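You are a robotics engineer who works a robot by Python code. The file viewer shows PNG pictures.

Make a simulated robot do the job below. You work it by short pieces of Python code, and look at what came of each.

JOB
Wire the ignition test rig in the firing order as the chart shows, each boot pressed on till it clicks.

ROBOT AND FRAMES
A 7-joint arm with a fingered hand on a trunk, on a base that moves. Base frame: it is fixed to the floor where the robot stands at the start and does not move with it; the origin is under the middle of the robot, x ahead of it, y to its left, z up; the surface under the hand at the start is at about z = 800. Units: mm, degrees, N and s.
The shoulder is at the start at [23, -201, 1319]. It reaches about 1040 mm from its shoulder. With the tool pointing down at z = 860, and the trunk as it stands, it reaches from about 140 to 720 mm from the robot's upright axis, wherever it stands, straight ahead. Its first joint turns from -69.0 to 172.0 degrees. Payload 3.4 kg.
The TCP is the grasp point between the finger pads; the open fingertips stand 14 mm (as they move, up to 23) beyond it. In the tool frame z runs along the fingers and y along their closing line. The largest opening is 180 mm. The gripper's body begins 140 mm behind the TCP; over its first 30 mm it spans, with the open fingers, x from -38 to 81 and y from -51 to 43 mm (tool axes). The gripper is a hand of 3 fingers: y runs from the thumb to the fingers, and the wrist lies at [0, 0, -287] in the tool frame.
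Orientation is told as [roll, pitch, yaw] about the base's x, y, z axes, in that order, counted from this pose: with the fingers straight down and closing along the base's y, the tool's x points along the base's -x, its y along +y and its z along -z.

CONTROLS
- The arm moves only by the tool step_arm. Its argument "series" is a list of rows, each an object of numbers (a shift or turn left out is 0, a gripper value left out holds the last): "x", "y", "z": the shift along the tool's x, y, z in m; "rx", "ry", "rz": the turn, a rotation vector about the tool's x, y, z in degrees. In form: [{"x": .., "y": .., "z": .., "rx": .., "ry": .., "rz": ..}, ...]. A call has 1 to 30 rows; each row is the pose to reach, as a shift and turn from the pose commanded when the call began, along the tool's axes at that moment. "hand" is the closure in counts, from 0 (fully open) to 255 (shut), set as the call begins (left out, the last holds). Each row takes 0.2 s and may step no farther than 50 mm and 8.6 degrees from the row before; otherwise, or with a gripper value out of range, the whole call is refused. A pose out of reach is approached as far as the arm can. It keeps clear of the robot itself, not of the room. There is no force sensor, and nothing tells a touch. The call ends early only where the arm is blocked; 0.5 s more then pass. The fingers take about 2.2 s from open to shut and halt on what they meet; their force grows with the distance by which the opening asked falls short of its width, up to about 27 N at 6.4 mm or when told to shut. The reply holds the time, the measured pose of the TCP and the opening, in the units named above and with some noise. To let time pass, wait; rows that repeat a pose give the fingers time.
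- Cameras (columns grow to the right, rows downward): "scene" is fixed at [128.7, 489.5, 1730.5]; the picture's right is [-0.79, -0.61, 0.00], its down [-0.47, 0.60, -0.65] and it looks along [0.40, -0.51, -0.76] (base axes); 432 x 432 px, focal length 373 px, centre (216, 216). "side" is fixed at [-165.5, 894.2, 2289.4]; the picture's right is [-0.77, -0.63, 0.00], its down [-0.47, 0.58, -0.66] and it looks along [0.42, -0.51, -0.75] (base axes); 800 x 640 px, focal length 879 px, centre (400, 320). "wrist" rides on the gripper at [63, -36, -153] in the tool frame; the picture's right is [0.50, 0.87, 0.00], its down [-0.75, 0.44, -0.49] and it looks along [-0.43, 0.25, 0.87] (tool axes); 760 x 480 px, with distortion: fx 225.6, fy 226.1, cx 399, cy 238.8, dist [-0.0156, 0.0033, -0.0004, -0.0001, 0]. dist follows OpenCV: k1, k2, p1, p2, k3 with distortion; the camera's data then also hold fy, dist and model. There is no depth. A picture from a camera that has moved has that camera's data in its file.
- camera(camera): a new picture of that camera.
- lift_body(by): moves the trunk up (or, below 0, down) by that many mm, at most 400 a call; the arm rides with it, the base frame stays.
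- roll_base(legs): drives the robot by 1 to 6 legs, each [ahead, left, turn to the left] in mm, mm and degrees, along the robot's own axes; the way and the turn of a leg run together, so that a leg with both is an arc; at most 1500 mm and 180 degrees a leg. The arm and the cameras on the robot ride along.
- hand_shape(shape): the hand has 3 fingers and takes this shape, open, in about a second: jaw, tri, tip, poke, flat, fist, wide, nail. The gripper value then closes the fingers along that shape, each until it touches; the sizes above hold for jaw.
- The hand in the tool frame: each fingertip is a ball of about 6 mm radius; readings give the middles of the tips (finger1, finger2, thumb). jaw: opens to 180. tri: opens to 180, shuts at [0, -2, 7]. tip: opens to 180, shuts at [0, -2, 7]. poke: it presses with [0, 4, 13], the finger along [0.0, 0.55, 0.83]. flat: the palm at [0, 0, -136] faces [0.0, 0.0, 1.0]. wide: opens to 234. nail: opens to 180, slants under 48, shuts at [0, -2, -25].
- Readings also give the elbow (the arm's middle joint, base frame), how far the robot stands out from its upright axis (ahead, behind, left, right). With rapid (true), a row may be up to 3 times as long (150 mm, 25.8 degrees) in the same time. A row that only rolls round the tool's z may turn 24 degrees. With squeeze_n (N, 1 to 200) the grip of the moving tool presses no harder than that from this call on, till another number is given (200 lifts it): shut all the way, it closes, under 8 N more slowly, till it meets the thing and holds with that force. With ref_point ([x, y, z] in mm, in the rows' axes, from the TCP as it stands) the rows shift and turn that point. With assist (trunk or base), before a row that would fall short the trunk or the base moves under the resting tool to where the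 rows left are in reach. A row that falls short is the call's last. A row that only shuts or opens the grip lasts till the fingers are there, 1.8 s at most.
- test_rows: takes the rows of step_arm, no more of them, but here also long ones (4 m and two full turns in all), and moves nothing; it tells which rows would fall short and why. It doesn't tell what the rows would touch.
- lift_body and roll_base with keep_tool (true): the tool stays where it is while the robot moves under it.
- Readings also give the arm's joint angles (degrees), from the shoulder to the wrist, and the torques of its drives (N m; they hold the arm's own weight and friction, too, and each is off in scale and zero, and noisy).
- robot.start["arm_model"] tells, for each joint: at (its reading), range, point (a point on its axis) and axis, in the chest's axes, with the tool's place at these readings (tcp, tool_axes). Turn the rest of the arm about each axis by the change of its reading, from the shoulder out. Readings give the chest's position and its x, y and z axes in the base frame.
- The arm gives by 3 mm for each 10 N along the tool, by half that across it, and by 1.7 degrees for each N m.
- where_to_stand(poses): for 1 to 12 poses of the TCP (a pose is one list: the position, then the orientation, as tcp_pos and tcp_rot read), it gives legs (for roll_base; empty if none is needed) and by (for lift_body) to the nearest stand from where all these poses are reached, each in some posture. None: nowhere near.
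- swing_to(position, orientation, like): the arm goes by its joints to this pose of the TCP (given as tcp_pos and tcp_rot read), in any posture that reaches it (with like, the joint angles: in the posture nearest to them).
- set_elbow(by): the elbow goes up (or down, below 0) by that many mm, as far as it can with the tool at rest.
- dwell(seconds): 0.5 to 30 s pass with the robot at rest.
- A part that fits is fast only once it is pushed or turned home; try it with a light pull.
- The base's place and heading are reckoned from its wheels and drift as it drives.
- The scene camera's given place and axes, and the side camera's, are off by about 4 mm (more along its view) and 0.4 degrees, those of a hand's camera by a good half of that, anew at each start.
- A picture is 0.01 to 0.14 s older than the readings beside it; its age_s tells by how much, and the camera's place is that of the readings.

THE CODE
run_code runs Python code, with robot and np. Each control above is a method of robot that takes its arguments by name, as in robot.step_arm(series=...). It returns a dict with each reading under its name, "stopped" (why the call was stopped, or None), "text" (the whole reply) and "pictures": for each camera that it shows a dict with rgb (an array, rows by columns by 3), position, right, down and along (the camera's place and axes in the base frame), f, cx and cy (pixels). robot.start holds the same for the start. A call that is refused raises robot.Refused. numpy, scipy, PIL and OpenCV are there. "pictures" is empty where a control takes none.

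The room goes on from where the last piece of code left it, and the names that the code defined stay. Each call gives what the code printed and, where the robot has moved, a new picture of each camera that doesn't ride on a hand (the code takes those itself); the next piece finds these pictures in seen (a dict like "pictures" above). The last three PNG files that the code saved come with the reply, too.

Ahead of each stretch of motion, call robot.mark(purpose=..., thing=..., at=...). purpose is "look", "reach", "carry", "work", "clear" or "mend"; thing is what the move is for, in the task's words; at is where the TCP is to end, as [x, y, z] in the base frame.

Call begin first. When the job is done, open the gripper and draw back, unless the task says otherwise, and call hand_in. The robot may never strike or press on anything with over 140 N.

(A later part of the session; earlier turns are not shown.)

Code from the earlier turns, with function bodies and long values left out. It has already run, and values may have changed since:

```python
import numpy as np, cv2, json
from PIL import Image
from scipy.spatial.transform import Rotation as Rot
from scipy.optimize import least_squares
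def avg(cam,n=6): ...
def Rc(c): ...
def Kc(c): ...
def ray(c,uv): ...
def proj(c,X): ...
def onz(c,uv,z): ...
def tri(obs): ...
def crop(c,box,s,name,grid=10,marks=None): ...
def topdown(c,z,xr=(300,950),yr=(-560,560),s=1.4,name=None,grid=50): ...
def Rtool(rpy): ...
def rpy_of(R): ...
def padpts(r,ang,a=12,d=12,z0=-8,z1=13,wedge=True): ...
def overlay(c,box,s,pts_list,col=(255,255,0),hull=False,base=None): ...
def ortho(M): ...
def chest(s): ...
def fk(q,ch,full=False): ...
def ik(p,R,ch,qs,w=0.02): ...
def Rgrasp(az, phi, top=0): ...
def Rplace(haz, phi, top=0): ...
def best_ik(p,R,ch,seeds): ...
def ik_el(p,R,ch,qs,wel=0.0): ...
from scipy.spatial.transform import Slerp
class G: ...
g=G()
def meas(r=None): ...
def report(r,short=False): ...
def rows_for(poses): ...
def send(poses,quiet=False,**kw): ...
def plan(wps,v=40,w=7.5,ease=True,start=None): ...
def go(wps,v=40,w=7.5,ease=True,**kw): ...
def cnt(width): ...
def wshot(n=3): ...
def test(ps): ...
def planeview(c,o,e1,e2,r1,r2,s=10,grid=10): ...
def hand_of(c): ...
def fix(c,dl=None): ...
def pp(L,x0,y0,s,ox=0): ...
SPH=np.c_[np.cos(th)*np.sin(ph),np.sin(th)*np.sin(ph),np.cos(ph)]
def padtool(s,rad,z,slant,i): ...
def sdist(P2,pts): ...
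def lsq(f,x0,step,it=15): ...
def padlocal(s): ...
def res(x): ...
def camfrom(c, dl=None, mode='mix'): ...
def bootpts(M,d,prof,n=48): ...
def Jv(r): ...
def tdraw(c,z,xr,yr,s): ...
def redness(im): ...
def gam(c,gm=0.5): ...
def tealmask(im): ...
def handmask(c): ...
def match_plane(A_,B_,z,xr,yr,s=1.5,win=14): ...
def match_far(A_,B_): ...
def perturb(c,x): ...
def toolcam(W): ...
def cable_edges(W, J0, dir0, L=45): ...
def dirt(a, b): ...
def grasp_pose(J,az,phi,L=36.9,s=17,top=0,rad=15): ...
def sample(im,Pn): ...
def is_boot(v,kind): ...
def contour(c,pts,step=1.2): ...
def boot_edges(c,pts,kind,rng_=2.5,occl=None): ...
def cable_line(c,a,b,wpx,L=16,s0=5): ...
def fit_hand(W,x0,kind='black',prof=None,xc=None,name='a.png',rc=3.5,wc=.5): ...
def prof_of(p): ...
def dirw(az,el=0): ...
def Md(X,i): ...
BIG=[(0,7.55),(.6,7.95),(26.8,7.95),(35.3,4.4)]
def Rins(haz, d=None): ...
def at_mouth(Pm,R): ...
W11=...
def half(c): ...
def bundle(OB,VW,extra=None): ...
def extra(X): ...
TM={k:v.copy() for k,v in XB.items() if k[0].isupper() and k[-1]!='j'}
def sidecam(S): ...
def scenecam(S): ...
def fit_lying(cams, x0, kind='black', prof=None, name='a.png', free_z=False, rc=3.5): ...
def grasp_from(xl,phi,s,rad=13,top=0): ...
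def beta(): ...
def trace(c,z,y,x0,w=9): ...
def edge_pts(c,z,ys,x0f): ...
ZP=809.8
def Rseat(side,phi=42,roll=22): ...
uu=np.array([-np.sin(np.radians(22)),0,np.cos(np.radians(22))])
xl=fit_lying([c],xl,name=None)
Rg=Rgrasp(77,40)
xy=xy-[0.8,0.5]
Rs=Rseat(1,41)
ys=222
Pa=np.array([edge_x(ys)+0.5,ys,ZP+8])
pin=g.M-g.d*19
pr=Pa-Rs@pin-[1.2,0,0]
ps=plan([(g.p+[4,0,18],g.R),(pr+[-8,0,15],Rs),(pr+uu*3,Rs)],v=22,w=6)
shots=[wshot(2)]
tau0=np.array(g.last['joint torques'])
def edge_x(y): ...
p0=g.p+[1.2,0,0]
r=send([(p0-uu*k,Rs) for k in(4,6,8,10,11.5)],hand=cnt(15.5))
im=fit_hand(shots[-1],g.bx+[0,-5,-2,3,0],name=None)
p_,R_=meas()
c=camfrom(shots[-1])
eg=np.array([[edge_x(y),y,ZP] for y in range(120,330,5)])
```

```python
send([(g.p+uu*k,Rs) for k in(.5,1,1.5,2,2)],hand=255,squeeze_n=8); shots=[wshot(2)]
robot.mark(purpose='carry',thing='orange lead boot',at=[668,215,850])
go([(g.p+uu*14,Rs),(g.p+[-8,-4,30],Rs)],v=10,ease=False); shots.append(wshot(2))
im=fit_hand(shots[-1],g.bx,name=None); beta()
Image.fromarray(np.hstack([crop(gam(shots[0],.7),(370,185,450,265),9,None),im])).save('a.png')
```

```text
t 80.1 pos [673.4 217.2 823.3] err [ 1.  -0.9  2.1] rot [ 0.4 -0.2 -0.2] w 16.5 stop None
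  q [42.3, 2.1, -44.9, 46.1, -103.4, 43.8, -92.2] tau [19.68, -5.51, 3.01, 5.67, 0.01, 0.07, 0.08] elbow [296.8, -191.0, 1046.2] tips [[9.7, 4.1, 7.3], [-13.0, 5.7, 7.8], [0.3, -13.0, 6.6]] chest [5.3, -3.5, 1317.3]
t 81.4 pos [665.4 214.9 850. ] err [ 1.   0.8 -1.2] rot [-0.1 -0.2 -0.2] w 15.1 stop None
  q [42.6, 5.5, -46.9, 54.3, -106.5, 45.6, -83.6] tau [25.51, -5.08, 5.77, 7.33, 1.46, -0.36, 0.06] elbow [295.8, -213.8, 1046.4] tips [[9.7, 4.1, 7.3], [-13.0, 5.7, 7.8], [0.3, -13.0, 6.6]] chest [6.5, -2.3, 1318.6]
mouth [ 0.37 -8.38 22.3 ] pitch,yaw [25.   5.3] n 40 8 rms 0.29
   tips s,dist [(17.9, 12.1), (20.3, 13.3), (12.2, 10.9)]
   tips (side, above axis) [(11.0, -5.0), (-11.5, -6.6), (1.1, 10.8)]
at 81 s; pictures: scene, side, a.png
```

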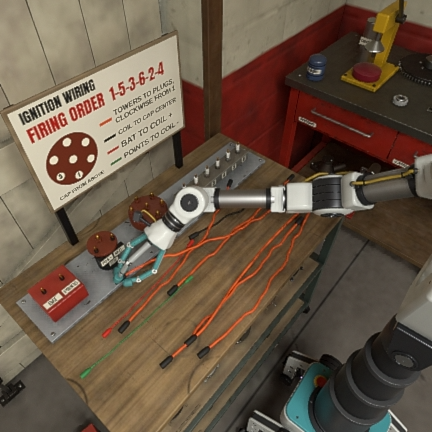

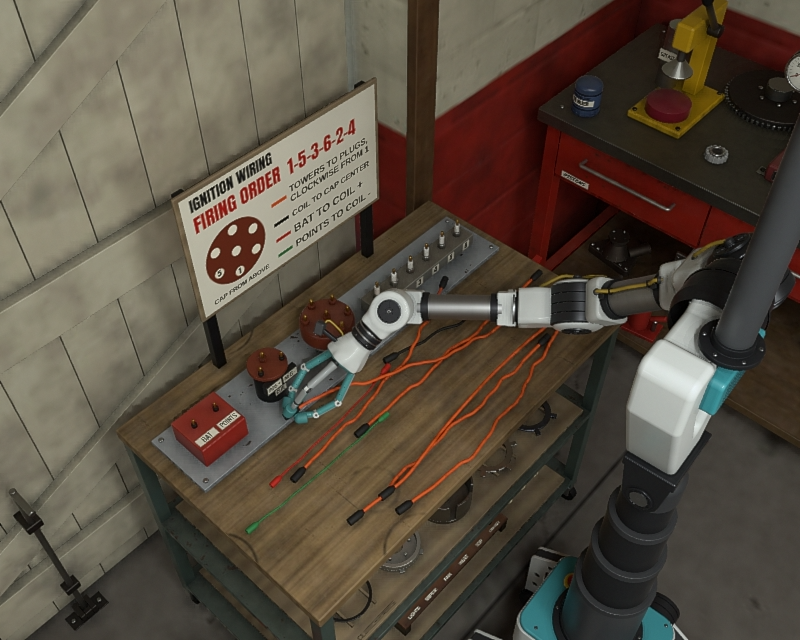

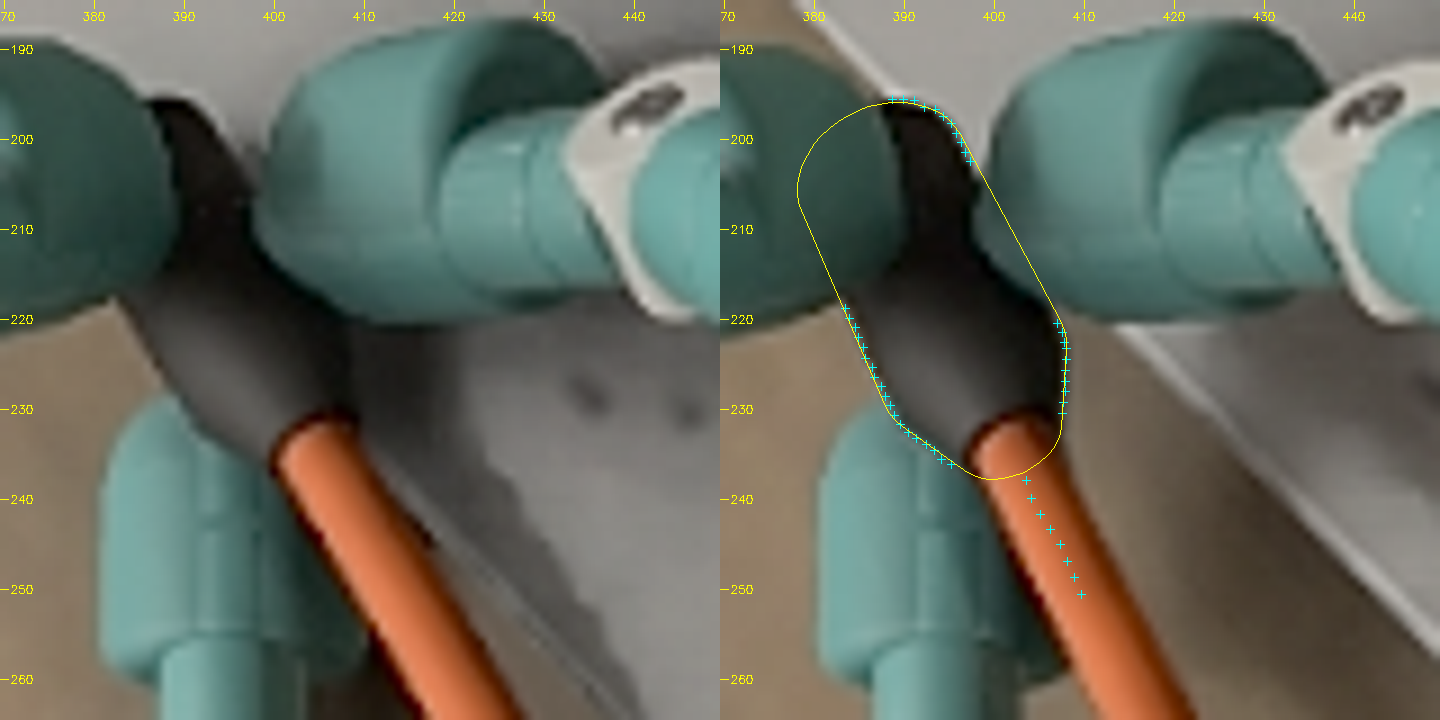

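```python
def fit_tri(W,x0,kind='black',prof=None,name='a.png',rc=3.5,wc=.4,side=None,D=12.3):
    prof=prof or BIG; c=toolcam(W); x=np.array(x0,float); L=prof[-1][0]; tp=np.array(g.last['fingertips'])
    for it,rg in enumerate((3.5,2.2,1.5)):
        M,d=x[:3],dirt(x[3],x[4]); a=proj(c,M-d*L); b=proj(c,M-d*(L+15)); u=(b-a)/np.linalg.norm(b-a)
        def occl(e,teal): return (teal and e[1]<221.5) or ((e-a)@u>-1.5 and abs((e-a)@[u[1],-u[0]])<rc*1.7)
        Ee=boot_edges(c,bootpts(M,d,prof),kind,rg,occl).reshape(-1,2); Cl=cable_line(c,a,b,2*rc*225.6/np.linalg.norm(M-d*(L+8)-c['position']),L=12)
        def f(x):
            M,d=x[:3],dirt(x[3],x[4]); a=proj(c,M-d*L); b=proj(c,M-d*(L+15)); u=(b-a)/np.linalg.norm(b-a); n=np.array([-u[1],u[0]])
            r=sdist(proj(c,bootpts(M,d,prof)),Ee); r=np.sign(r)*np.sqrt(np.log1p((r/.5)**2))*.5; ds=np.linalg.norm(np.cross(tp-M,d),axis=1)
            return np.r_[r,(Cl-a)@n*wc,x[4]*.02,(ds[0]-ds[1])*.9,(ds[2]-ds[:2].mean())*.6]
        x,r_=lsq(f,x,np.array([.1,.1,.1,.3,.3]),10)
    M,d=x[:3],dirt(x[3],x[4]); print('mouth',M.round(2),'pitch,yaw',x[3:].round(1),'n',len(Ee),len(Cl),'rms',np.sqrt(np.mean(r_**2)).round(2),'tips s,dist',[(round(float(-(t_-M)@d),1),round(float(np.linalg.norm(np.cross(t_-M,d))),1)) for t_ in tp])
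    im=crop(gam(c,.7),(360,180,440,260),9,None,marks=np.vstack([Ee,Cl])); im=overlay(c,(360,180,440,260),9,[bootpts(M,d,prof)],hull=True,base=im)
    if name: Image.fromarray(im).save(name)
    g.bx=x; g.M=M; g.d=d; return im
im0=fit_tri(shots[-1],g.bx,name=None)
go([(g.p+[-10,-15,25],g.R)],v=8,ease=False,hand=255,squeeze_n=14); W17=wshot(2); im1=fit_tri(W17,g.bx,name=None)
Image.fromarray(np.hstack([im0,im1])).save('a.png')
```

```text
mouth [ 0.28 -8.77 23.35] pitch,yaw [27.6  7.1] n 42 6 rms 0.22 tips s,dist [(18.9, 12.5), (22.0, 12.0), (12.8, 11.6)]
t 82.6 pos [656.6 198.1 876.8] err [ 2.2 -1.   0.6] rot [-0.1 -0.1 -0.1] w 15.1 stop None
  q [42.0, 8.9, -46.2, 61.8, -108.8, 48.5, -78.4] tau [25.39, -4.14, 6.4, 7.17, 1.49, -0.4, 0.05] elbow [295.3, -239.7, 1048.2] tips [[7.2, 3.1, 7.1], [-13.0, 5.7, 7.8], [-0.3, -11.8, 5.8]] chest [6.2, -3.3, 1320.8]
mouth [-0.75 -8.57 24.37] pitch,yaw [27.7  6.9] n 39 6 rms 0.18 tips s,dist [(19.6, 10.6), (22.6, 10.8), (14.8, 11.7)]
at 83 s; pictures: scene, side, a.png
```

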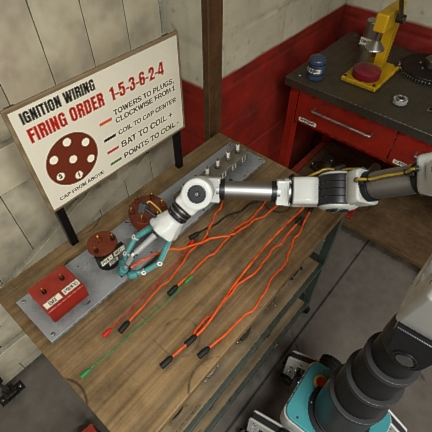

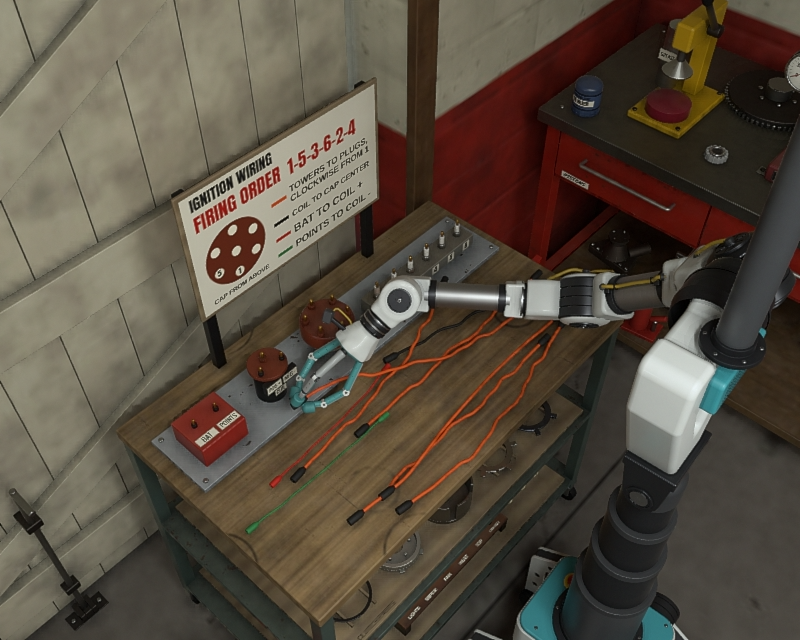

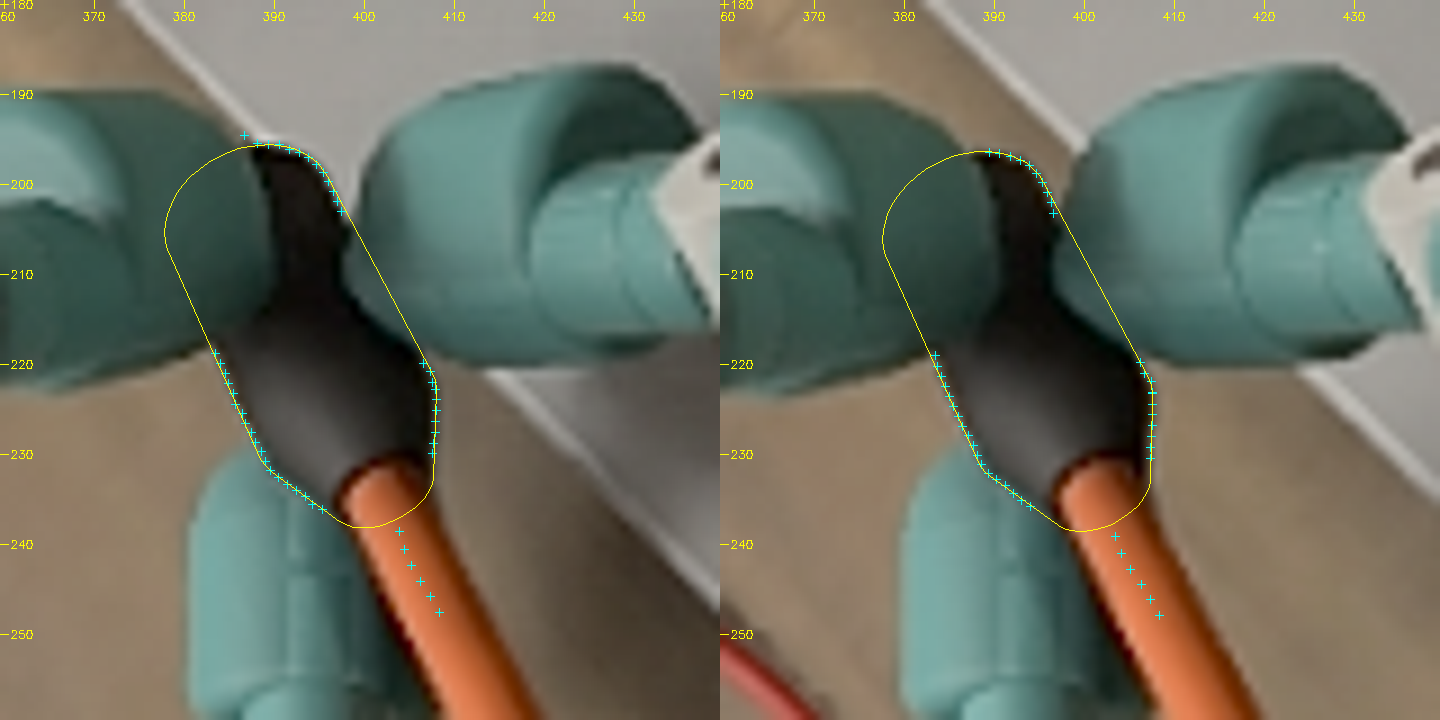

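```python
R1=Rins(0); p1,_=at_mouth([705,0,975],R1)
sl=Slerp([0,1],Rot.from_matrix([g.R,R1]))
ps=plan([(np.array([645,150,925.]),sl(0.2).as_matrix()),(np.array([655,60,975.]),sl(0.65).as_matrix()),(p1,R1)],v=30,w=6.5); print(len(ps)); t=test(ps)
if 'every row' in t['text']:
    robot.mark(purpose='carry',thing='orange lead boot to the distributor cap',at=[float(v) for v in p1])
    send(ps); W18=wshot(4); Image.fromarray(W18['rgb']).resize((1520,960),Image.BICUBIC).save('b.png'); fit_tri(W18,g.bx)
```

```text
20
every row is in reach
fingertips at the last pose, as now bent (base frame): [[705.0, 12.0, 995.0], [712.0, -8.0, 999.0], [693.0, 0.0, 990.0]]
t 87.1 pos [ 701.9    4.3 1001.4] err [1.4 1.4 1.1] rot [-0.   0.1 -0.1] w 14.2 stop None
  q [77.6, 20.4, -75.1, 79.1, -127.9, 81.7, -137.9] tau [29.04, -1.96, 9.54, 3.34, 0.59, -0.31, 0.11] elbow [388.0, -306.3, 1241.5] tips [[7.2, 3.1, 7.1], [-13.0, 5.7, 7.8], [0.2, -9.9, 6.3]] chest [7.5, -3.7, 1318.3]
mouth [-0.73 -5.54 24.83] pitch,yaw [20.4  7.4] n 29 6 rms 0.16 tips s,dist [(18.4, 10.6), (21.3, 10.7), (15.6, 10.9)]
at 88 s; pictures: scene, side, b.png, a.png
```

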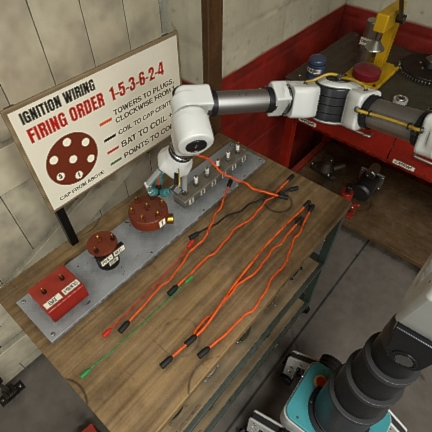

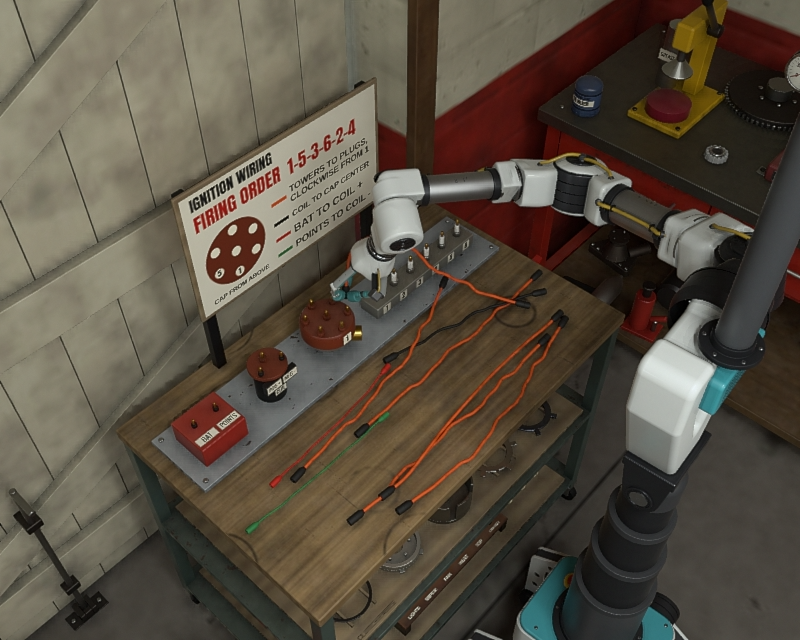

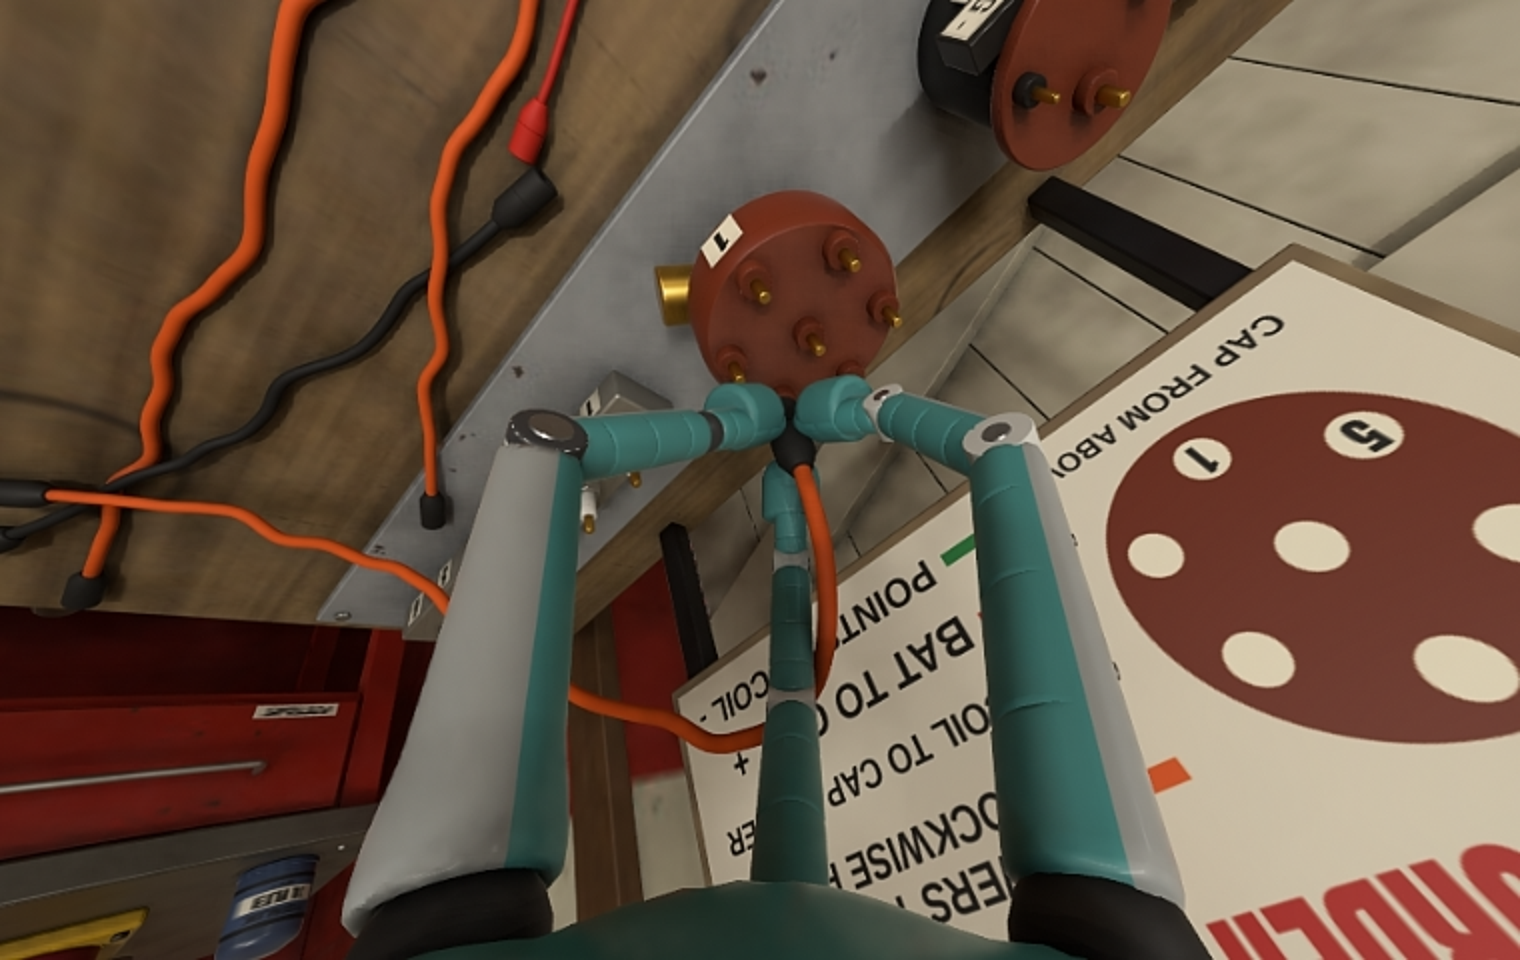

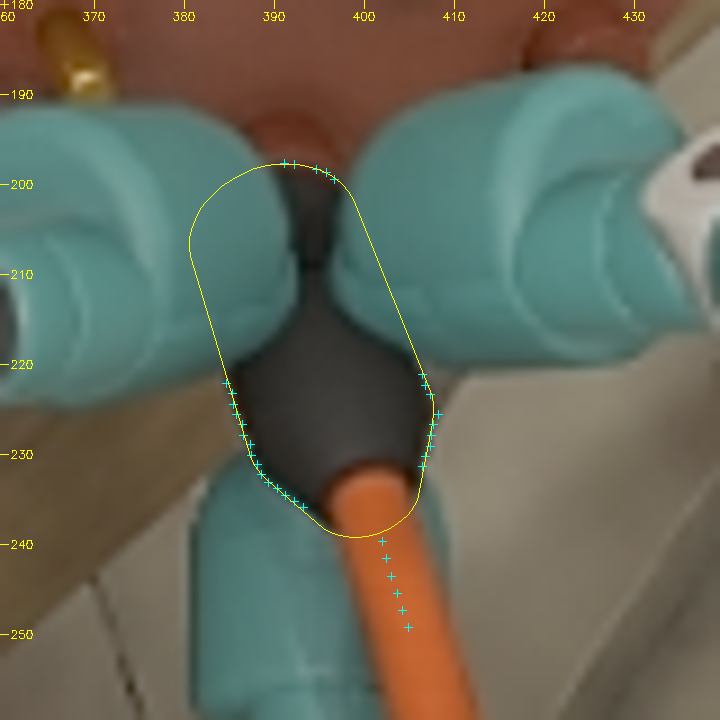

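```python
def pinpts(X,r=3.0,L=11):
    t=np.linspace(0,2*np.pi,24,endpoint=False); S=SPH[SPH[:,2]>-.05]
    return np.vstack([X+S*r,X+np.c_[np.cos(t)*r,np.sin(t)*r,np.full(24,-L)]])
def is_brass(v): return (v[...,1]>.55*v[...,0])&(v[...,1]<.93*v[...,0])&((v[...,2]<.42*v[...,1])|((v[...,0]>150)&(v[...,2]<.72*v[...,1])))
def brassness(v): 
    r,g_,b=v[...,0],v[...,1],v[...,2]; return np.clip(g_-.35*r-.5*b,-10,45)
def find_pin(c,X,r=3.0,L=11,search=4):
    im=c['rgb'].astype(np.float32); q=proj(c,X)
    if not(8<q[0]<im.shape[1]-8 and 8<q[1]<im.shape[0]-8): return None
    Pn,Nn=contour(c,pinpts(X,r,L),.8); base=proj(c,X-[0,0,L]); ax=(q-base); ln=np.linalg.norm(ax); ax/=ln
    keep=(Pn-base)@ax>ln*.25; Pn,Nn=Pn[keep],Nn[keep]
    best=None
    for dx in np.arange(-search,search+.1,.5):
        for dy in np.arange(-search,search+.1,.5):
            vi=sample(im,Pn-Nn*1.1+[dx,dy]); vo=sample(im,Pn+Nn*1.1+[dx,dy]); s=(brassness(vi)-brassness(vo)).mean()
            if best is None or s>best[0]: best=(s,np.array([dx,dy]),is_brass(vi).mean())
    if best[2]<.6: return None
    sh=best[1]
    for it in range(3):
        t=np.arange(-2,2.01,.2); V=sample(im,(Pn+sh)[:,None]+t[None,:,None]*Nn[:,None]); A=[];b=[]
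        for n,v in zip(Nn,V):
            vi,vo=v[3:6].mean(0),v[-4:].mean(0); dv=vi-vo
            if not is_brass(vi) or np.linalg.norm(dv)<14 or is_brass(vo): continue
            a=(v-vo)@dv/(dv@dv); k=np.where((a[:-1]>=.5)&(a[1:]<.5))[0]
            if len(k)==0: continue
            k=k[-1]; A.append(np.r_[n,1]); b.append(t[k]+.2*(a[k]-.5)/(a[k]-a[k+1]))
        if len(b)<8: return None
        A=np.array(A);b=np.array(b); s=least_squares(lambda x:np.r_[A@x-b,x[2]*2],np.zeros(3),loss='soft_l1',f_scale=.3).x; sh=sh+s[:2]
    return q+sh,len(b)/len(Pn),s[2]
def pins_in(W,keys,c=None,name=None,show=True):
    c=c or camfrom(W); out={}; ims=[]
    for k in keys:
        small=k in('CP','CN','BAT','PTS'); r,L=(2.1,9) if small else (3.0,11)
        f=find_pin(c,TM[k],r,L)
        if f is None or f[1]<.55: continue
        out[k]=f[0]; q=proj(c,TM[k])
        if show: print(' ',k,(f[0]-q).round(2),round(f[1],2),round(f[2],2),end=';')
        box=[int(q[0])-14,int(q[1])-14,int(q[0])+14,int(q[1])+14]; c2=dict(c); c2['cx']+=f[0][0]-q[0]; c2['cy']+=f[0][1]-q[1]
        ims.append(overlay(c2,box,8,[pinpts(TM[k],r,L)],hull=True,base=crop(gam(c,.8),box,8,None,grid=0)))
    if show: print()
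    return out,ims
CAP=['T1','T2','T3','T4','T5','T6','CC']
o11,i11=pins_in(W11,CAP+['HT','CN']); o18,i18=pins_in(W18,CAP+['HT','CN','P1','P2','P3'])
def strip(rows,name):
    n=max(len(r) for r in rows); Image.fromarray(np.vstack([np.hstack(r+[r[0]*0]*(n-len(r))) for r in rows if r])).save(name)
strip([i11,i18],'a.png')
```

```text
CN [-1.73  1.42] 0.6 0.04;
at 88 s; pictures: a.png
```

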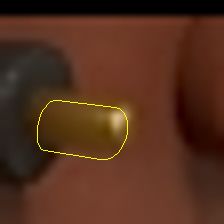

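```python
c=camfrom(W18); ims=[]
for k in('T1','T5','CC','T3','HT','CN'):
    q=proj(c,TM[k]); box=[int(q[0])-14,int(q[1])-14,int(q[0])+14,int(q[1])+14]
    ims.append(overlay(c,box,10,[pinpts(TM[k])],hull=True,base=crop(c,box,10,None,grid=0)))
    if k in('T1','CC'):
        print(k,q,[c['rgb'][int(q[1])+j,int(q[0])-1].tolist() for j in range(-7,7)])
strip([ims],'a.png')
```

```text
T1 [381.7291101  147.13089558] [[72, 34, 10], [73, 35, 8], [77, 39, 8], [80, 43, 8], [84, 48, 9], [81, 46, 1], [110, 76, 21], [190, 154, 96], [135, 99, 45], [110, 75, 29], [101, 67, 30], [73, 41, 14], [60, 29, 11], [61, 30, 17]]
CC [409.43381766 173.65704415] [[74, 33, 17], [68, 30, 11], [68, 30, 8], [71, 33, 7], [77, 40, 8], [86, 49, 11], [102, 65, 20], [137, 99, 47], [141, 104, 50], [109, 73, 24], [104, 68, 28], [93, 58, 29], [70, 34, 15], [75, 38, 24]]
at 88 s; pictures: a.png
```

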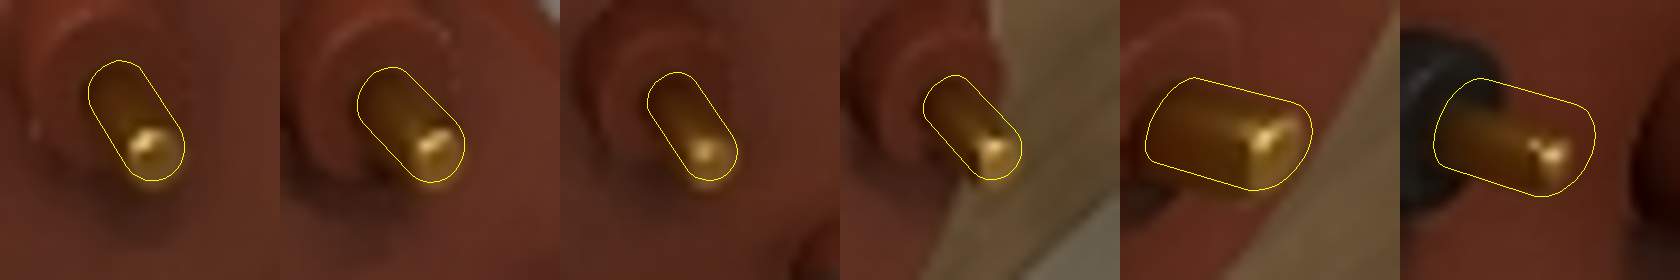

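```python
def is_brass(v): return (v[...,1]>.52*v[...,0])&(v[...,1]<.93*v[...,0])&((v[...,2]<.5*v[...,1])|((v[...,0]>150)&(v[...,2]<.72*v[...,1])))
def brassness(v): 
    r,g_,b=v[...,0],v[...,1],v[...,2]; return np.clip(g_-.3*r-.75*b,-10,25)
def find_pin(c,X,r=3.1,L=11,search=4):
    im=c['rgb'].astype(np.float32); q=proj(c,X)
    if not(10<q[0]<im.shape[1]-10 and 10<q[1]<im.shape[0]-10) or (X-c['position'])@c['along']<30: return None
    Pn,Nn=contour(c,pinpts(X,r,L),.7); base=proj(c,X-[0,0,L]); ax=(q-base); ln=np.linalg.norm(ax); ax/=ln
    keep=(Pn-base)@ax>ln*.3; Pn,Nn=Pn[keep],Nn[keep]
    best=None
    for dx in np.arange(-search,search+.1,.5):
        for dy in np.arange(-search,search+.1,.5):
            vi=sample(im,Pn-Nn*1.2+[dx,dy]); vo=sample(im,Pn+Nn*1.2+[dx,dy]); s=(brassness(vi)-brassness(vo)).mean()
            if best is None or s>best[0]: best=(s,np.array([dx,dy]),is_brass(vi).mean())
    if best[2]<.5 or best[0]<3: return None
    sh=best[1]
    for it in range(3):
        t=np.arange(-2,2.41,.2); V=sample(im,(Pn+sh)[:,None]+t[None,:,None]*Nn[:,None]); A=[];b=[]
        for n,v in zip(Nn,V):
            vi,vo=v[3:6].mean(0),v[-4:].mean(0); dv=vi-vo
            if not is_brass(vi) or np.linalg.norm(dv)<10 or vo[1]>vo[0]+6: continue
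            a=(v-vo)@dv/(dv@dv); k=np.where((a[:-1]>=.5)&(a[1:]<.5))[0]
            if len(k)==0: continue
            k=k[-1]; A.append(np.r_[n,1]); b.append(t[k]+.2*(a[k]-.5)/(a[k]-a[k+1]))
        if len(b)<8: return None
        A=np.array(A);b=np.array(b); s=least_squares(lambda x:np.r_[A@x-b,x[2]*2],np.zeros(3),loss='soft_l1',f_scale=.3).x; sh=sh+s[:2]
    return q+sh,len(b)/len(Pn),s[2]
def pins_in(W,keys,c=None,name=None,show=True,search=4):
    c=c or camfrom(W); out={}; ims=[]
    for k in keys:
        small=k in('CP','CN','BAT','PTS'); r,L=(2.1,9) if small else (3.1,11)
        f=find_pin(c,TM[k],r,L,search)
        if f is None or f[1]<.55: continue
        out[k]=f[0]; q=proj(c,TM[k])
        if show: print(' ',k,(f[0]-q).round(2),round(f[1],2),round(f[2],2),end=';')
        box=[int(q[0])-14,int(q[1])-14,int(q[0])+14,int(q[1])+14]; c2=dict(c); c2['cx']+=f[0][0]-q[0]; c2['cy']+=f[0][1]-q[1]
        ims.append(overlay(c2,box,8,[pinpts(TM[k],r,L)],hull=True,base=crop(gam(c,.8),box,8,None,grid=0)))
    if show: print()
    return out,ims
o11,i11=pins_in(W11,CAP+['HT','CN']); o18,i18=pins_in(W18,CAP+['HT','CN','P1','P2','P3'])
strip([i11,i18],'a.png')
```

```text
T1 [-0.52  0.19] 0.96 -0.06;  T2 [-0.89 -1.12] 0.75 -0.28;  T3 [-2.1  -1.41] 0.56 0.27;  T4 [-0.06  0.47] 0.92 -0.34;  T5 [-0.24 -0.05] 0.89 -0.0;  T6 [-0.48  0.08] 0.87 0.37;  CN [-1.46  1.14] 1.0 -0.17;
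  T1 [-0.09  0.69] 0.93 -0.15;  T3 [0.12 0.28] 0.89 -0.1;  T5 [0.02 0.41] 0.83 -0.03;  CC [0.1  0.85] 0.89 -0.25;  HT [-1.39  0.73] 0.8 0.14;  P1 [0.17 0.7 ] 1.0 0.24;  P2 [0.43 0.68] 0.73 0.13;
at 88 s; pictures: a.png
```

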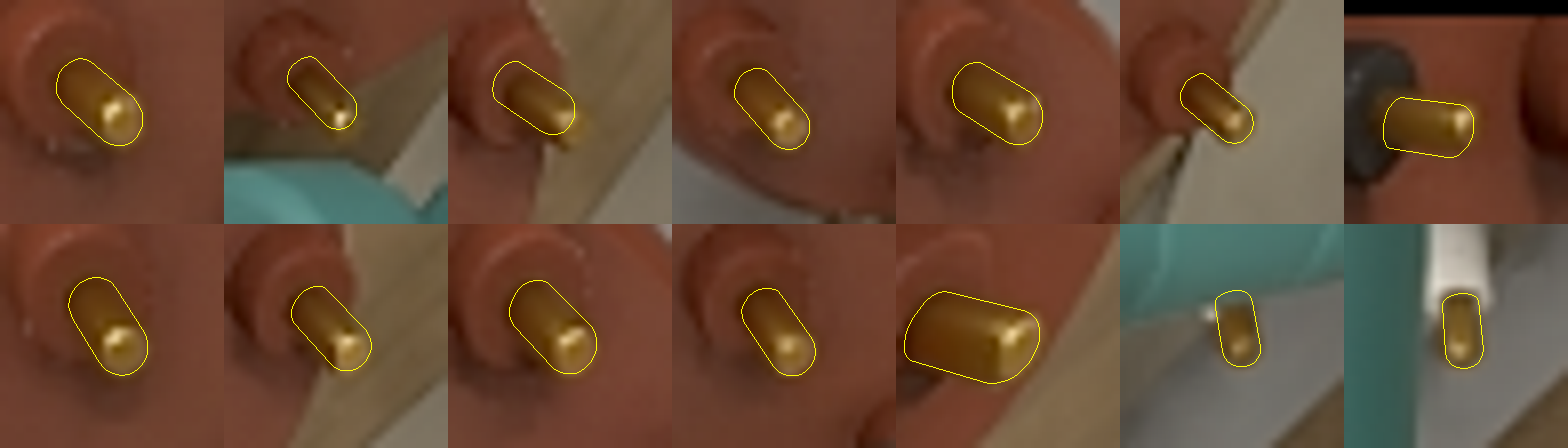

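```python
def local_off(W,obs,c=None,sig=1.2):
    c=c or camfrom(W)
    if not obs: return np.zeros(3)
    ks=list(obs); s=least_squares(lambda t:np.r_[((np.atleast_2d(proj(c,[TM[k]+t for k in ks]))-[obs[k] for k in ks])/.35).ravel(),t/sig],np.zeros(3),loss='soft_l1'); return s.x
print(local_off(W18,{k:v for k,v in o18.items() if k!='HT'}))
R1=Rins(-5); p1,_=at_mouth(TM['T6']+[0,0,27],R1)
ps=plan([(p1+[-15,-3,14],R1),(p1,R1)],v=22,w=5); t=test(ps+plan([(p1-[0,0,48],R1)],start=(p1,R1)))
if 'every row' in t['text']:
    robot.mark(purpose='carry',thing='orange lead boot to the cap tower for plug 6',at=[float(v) for v in p1-[0,0,38]])
    send(ps); W19=wshot(4); Image.fromarray(W19['rgb']).resize((1520,960),Image.BICUBIC).save('b.png'); fit_tri(W19,g.bx)
    o19,i19=pins_in(W19,CAP+['HT','CN','P1','P2']); strip([i19],'c.png'); print(local_off(W19,{k:v for k,v in o19.items() if k in CAP}))
```

```text
[ 0.17637703 -0.31408818  0.58924864]
every row is in reach
fingertips at the last pose, as now bent (base frame): [[792.0, 30.0, 917.0], [803.0, 10.0, 920.0], [784.0, 19.0, 916.0]]
t 93.0 pos [790.1  22.4 970.9] err [0.7 0.5 0.4] rot [ 0.3 -0.1 -0.3] w 13.8 stop None
  q [79.9, 3.6, -73.2, 39.5, -123.3, 74.9, -159.5] tau [32.05, -1.69, 6.74, 4.0, 0.79, -0.42, 0.11] elbow [404.6, -193.7, 1255.6] tips [[7.8, 1.8, 6.0], [-13.4, 8.3, 8.2], [0.6, -9.3, 5.0]] chest [8.6, -2.4, 1317.8]
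mouth [-0.51 -5.16 25.73] pitch,yaw [20.8  8.7] n 27 6 rms 0.15 tips s,dist [(19.4, 11.4), (22.9, 11.5), (17.5, 11.9)]
  T1 [0.45 0.54] 0.94 -0.02;  T3 [0.71 0.41] 0.81 -0.03;  T4 [-0.58 -0.14] 0.85 0.16;  T5 [1.11 0.81] 0.97 -0.58;  T6 [1.   0.63] 0.79 -0.32;  CC [0.96 0.14] 0.84 -0.13;  P2 [ 1.03 -1.15] 0.93 0.04;
[0.35652297 0.28473207 0.77440401]
at 93 s; pictures: scene, side, b.png, a.png, c.png
```

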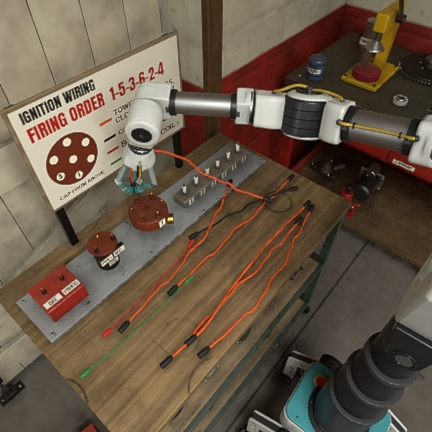

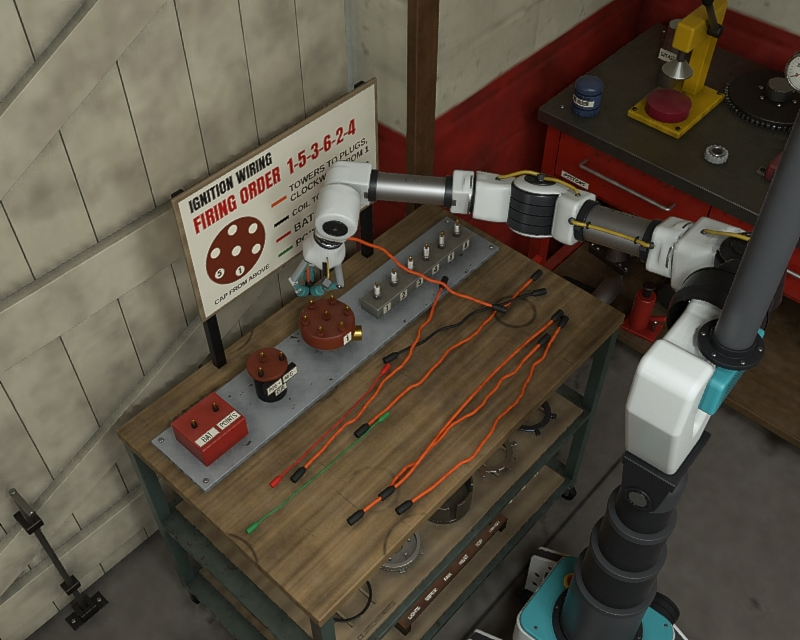

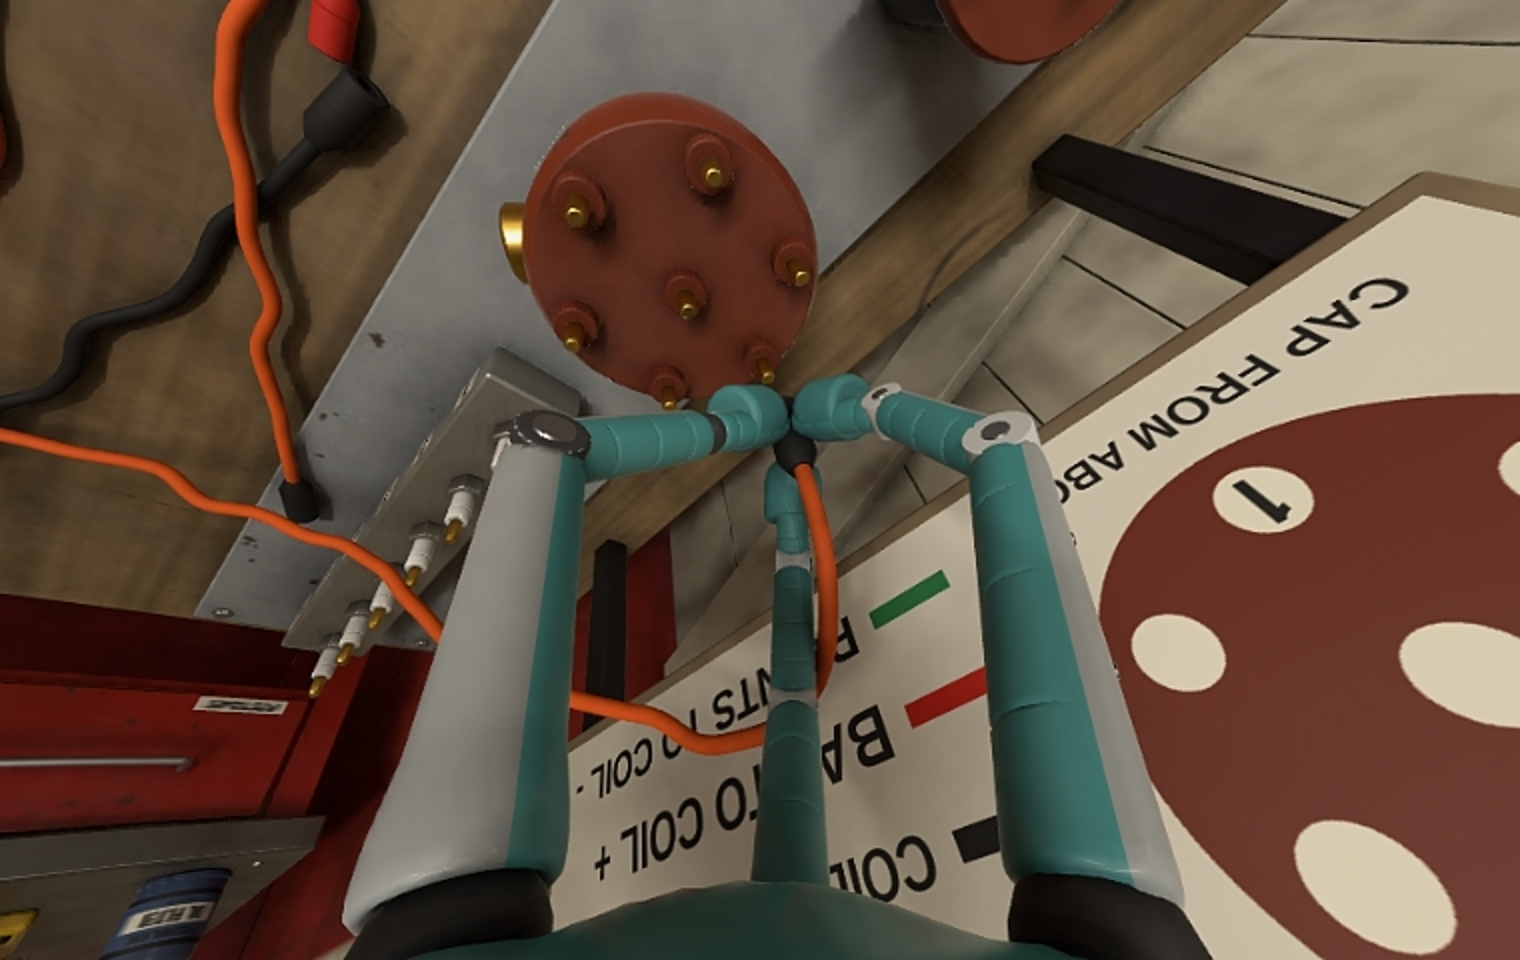

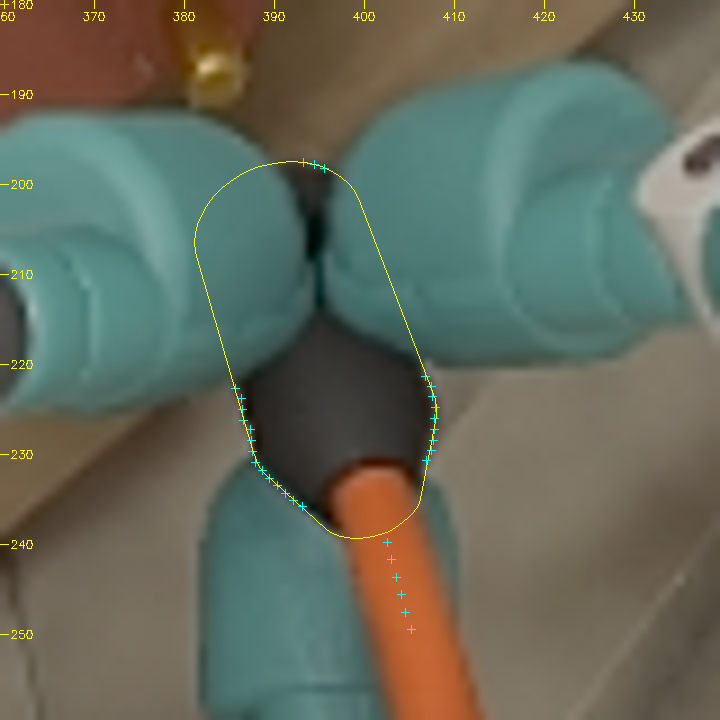

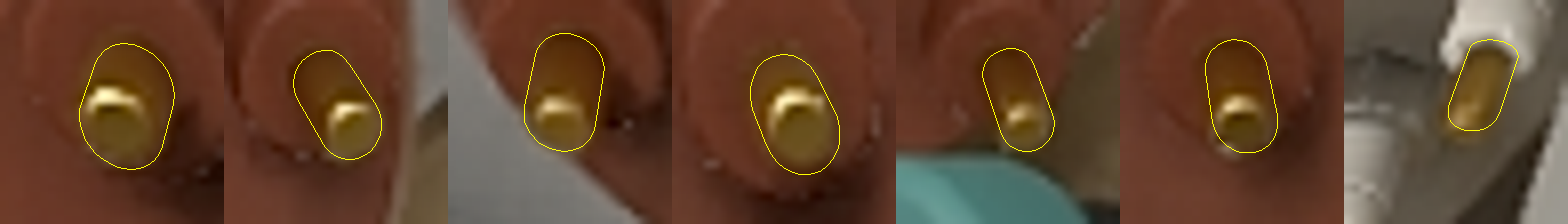

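```python
import inspect
W=wshot(3)
Image.fromarray(W['rgb']).resize((1520,960),Image.BICUBIC).save('w.png')
im=fit_tri(W,g.bx,name='a.png')
obs,ims=pins_in(W,CAP); print(local_off(W,obs))
print(g.last['text'])
print(meas()[0], meas()[0]+meas()[1]@g.M, TM['T6'], meas()[1]@g.d)
```

```text
mouth [-0.48 -5.18 25.73] pitch,yaw [20.9  8.8] n 27 6 rms 0.15 tips s,dist [(19.4, 11.4), (22.9, 11.5), (17.5, 11.9)]
  T1 [0.5  0.63] 0.97 -0.07;  T3 [0.74 0.4 ] 0.84 -0.03;  T4 [-0.59 -0.08] 0.85 0.12;  T5 [1.13 0.83] 0.97 -0.58;  T6 [1.   0.57] 0.83 -0.28;  CC [0.95 0.08] 0.84 -0.13;
[0.39617467 0.27219411 0.6957007 ]
t: 93.0
tcp_pos: [790.1, 22.4, 970.9]
tcp_rot: [20.5, -7.1, -76.2]
gripper_width: 13.8
shape: tri
fingertips: [[7.8, 1.8, 6.0], [-13.4, 8.3, 8.2], [0.6, -9.3, 5.0]]
joint angles: [79.9, 3.6, -73.2, 39.5, -123.3, 74.9, -159.5]
joint torques: [32.05, -1.69, 6.74, 4.0, 0.79, -0.42, 0.11]
elbow: [404.6, -193.7, 1255.6]
joints allow a turn about the tool's z of: [340.0, -10.0]
trunk travel left (down, up): [-425.0, 117.0]
robot x, y, heading: [-4.0, 1.4, -0.1]
stands out: [821.0, 256.0, 239.0, 279.0]
chest position: [8.6, -2.4, 1317.8]
chest axes: [[0.9999, 0.0, -0.0128], [0.0, 1.0, 0.002], [0.0128, -0.002, 0.9999]]
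[790.1  22.4 970.9] [795.02006672  19.81697304 945.24413507] [793.7393479   18.88757935 918.60785912] [-0.01309092  0.02699748 -0.99954978]
at 93 s; pictures: w.png, a.png
```

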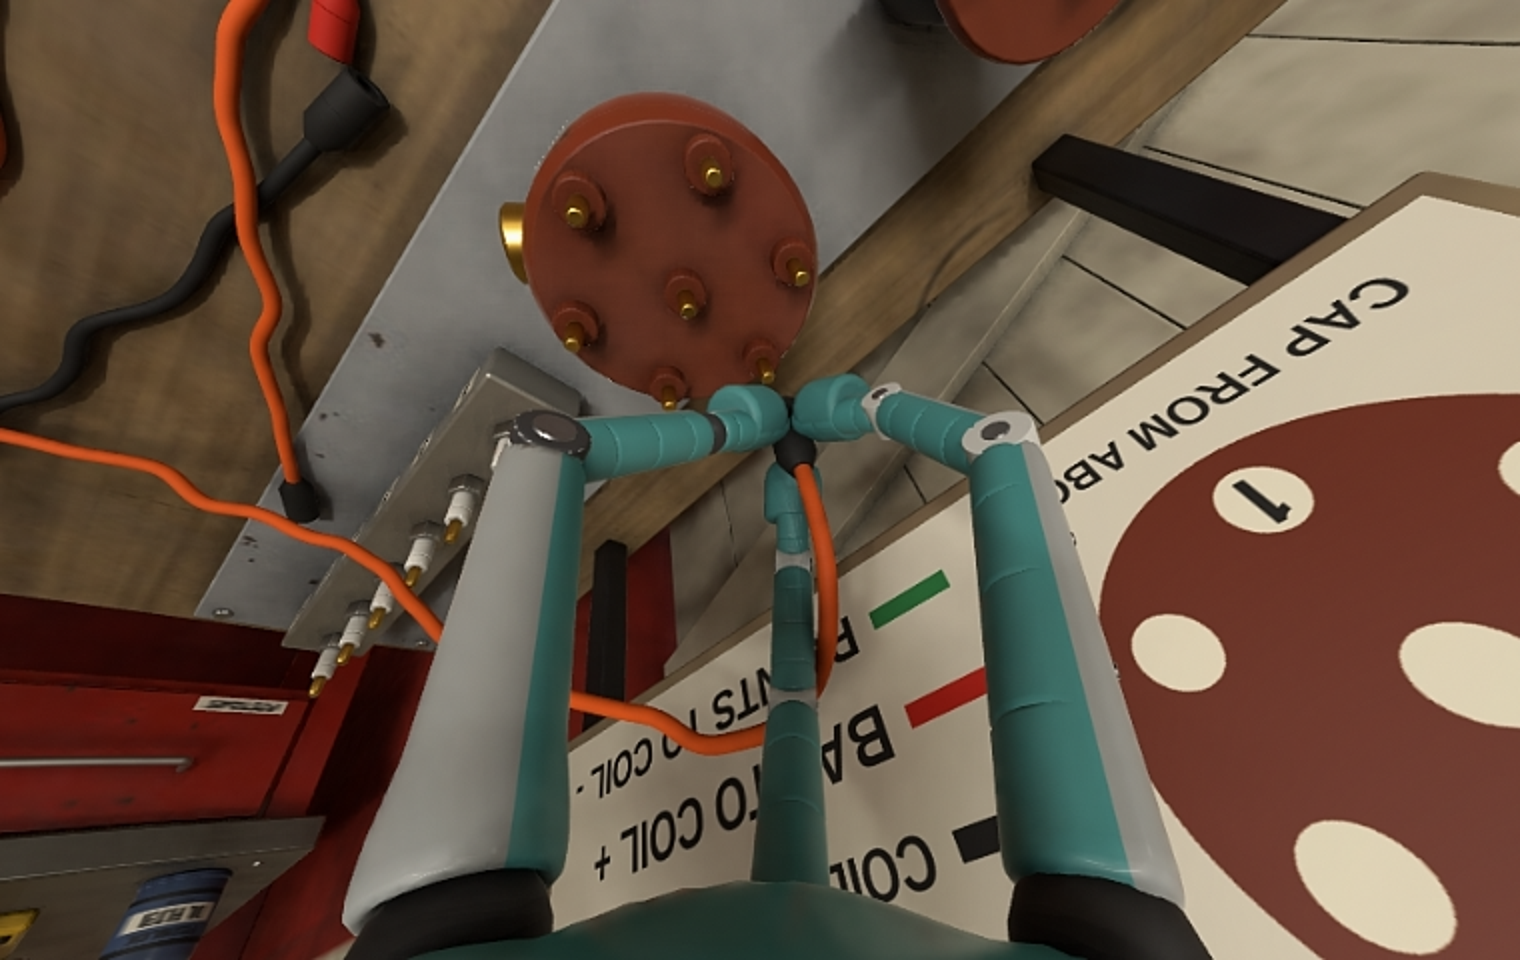

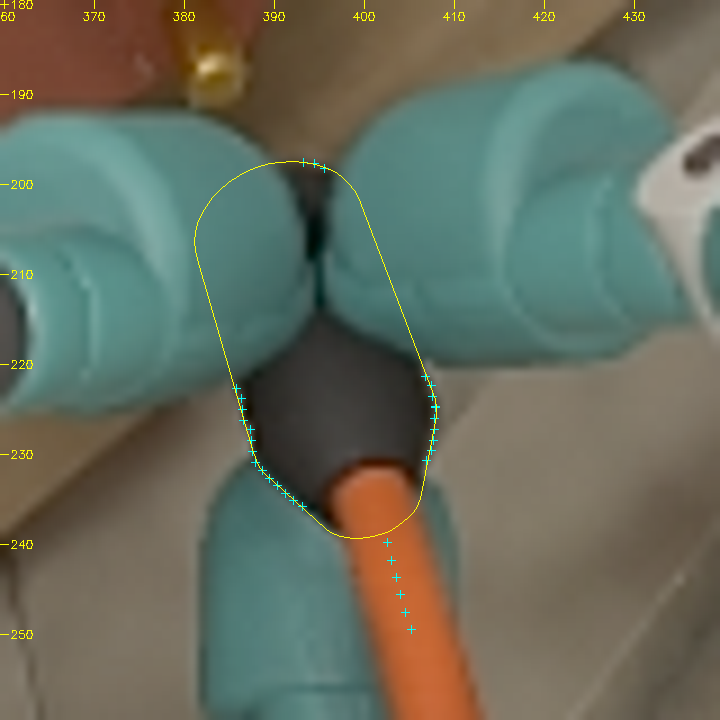

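```python
def force(r,r0):
    J=Jv(r); dt=np.array(r['joint torques'])-np.array(r0['joint torques'])
    return dt
r0=g.last
robot.mark(purpose="work",thing="orange lead's boot onto the cap tower for plug 6",at=[788.5,21.3,933])
pm,Rm=meas(); tgt=TM['T6']+np.array([.4,.27,.7]); mo=pm+Rm@g.M
dxy=(tgt-mo)*[1,1,0]
pA=g.p+dxy; pA[2]=g.p[2]-(mo[2]-tgt[2])
r=send([(pA+[0,0,z],g.R) for z in (18,10,5,2,0)])
print(force(r,r0)); print(Jv(r).round(3))
W=wshot(2); im=fit_tri(W,g.bx,name='a.png')
pm,Rm=meas(); print(pm+Rm@g.M, tgt)
```

```text
t 94.3 pos [788.7  21.6 945.4] err [0.2 0.4 0.8] rot [ 0.2 -0.1 -0.3] w 13.9 stop None
  q [78.1, 3.3, -73.9, 38.5, -123.8, 72.6, -159.3] tau [30.8, -2.11, 6.37, 3.38, 0.71, -0.42, 0.05] elbow [402.2, -189.6, 1245.4] tips [[7.8, 1.8, 6.0], [-13.4, 8.3, 8.2], [0.6, -9.3, 5.0]] chest [8.1, -2.5, 1317.8]
[-1.25 -0.42 -0.37 -0.62 -0.08  0.   -0.06]
[[ 0.371  0.002  0.763]
 [ 0.218 -0.825 -0.046]
 [ 0.07   0.198  0.261]
 [-0.12   0.419  0.147]
 [-0.156  0.235 -0.003]
 [-0.218 -0.169 -0.081]
 [ 0.     0.     0.   ]]
mouth [-0.54 -4.67 25.75] pitch,yaw [19.8  8.5] n 27 6 rms 0.14 tips s,dist [(19.3, 11.3), (22.6, 11.5), (17.6, 12.0)]
[794.11217061  19.04959362 919.91844134] [794.1393479   19.15757935 919.30785912]
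at 94 s; pictures: scene, side, a.png
```

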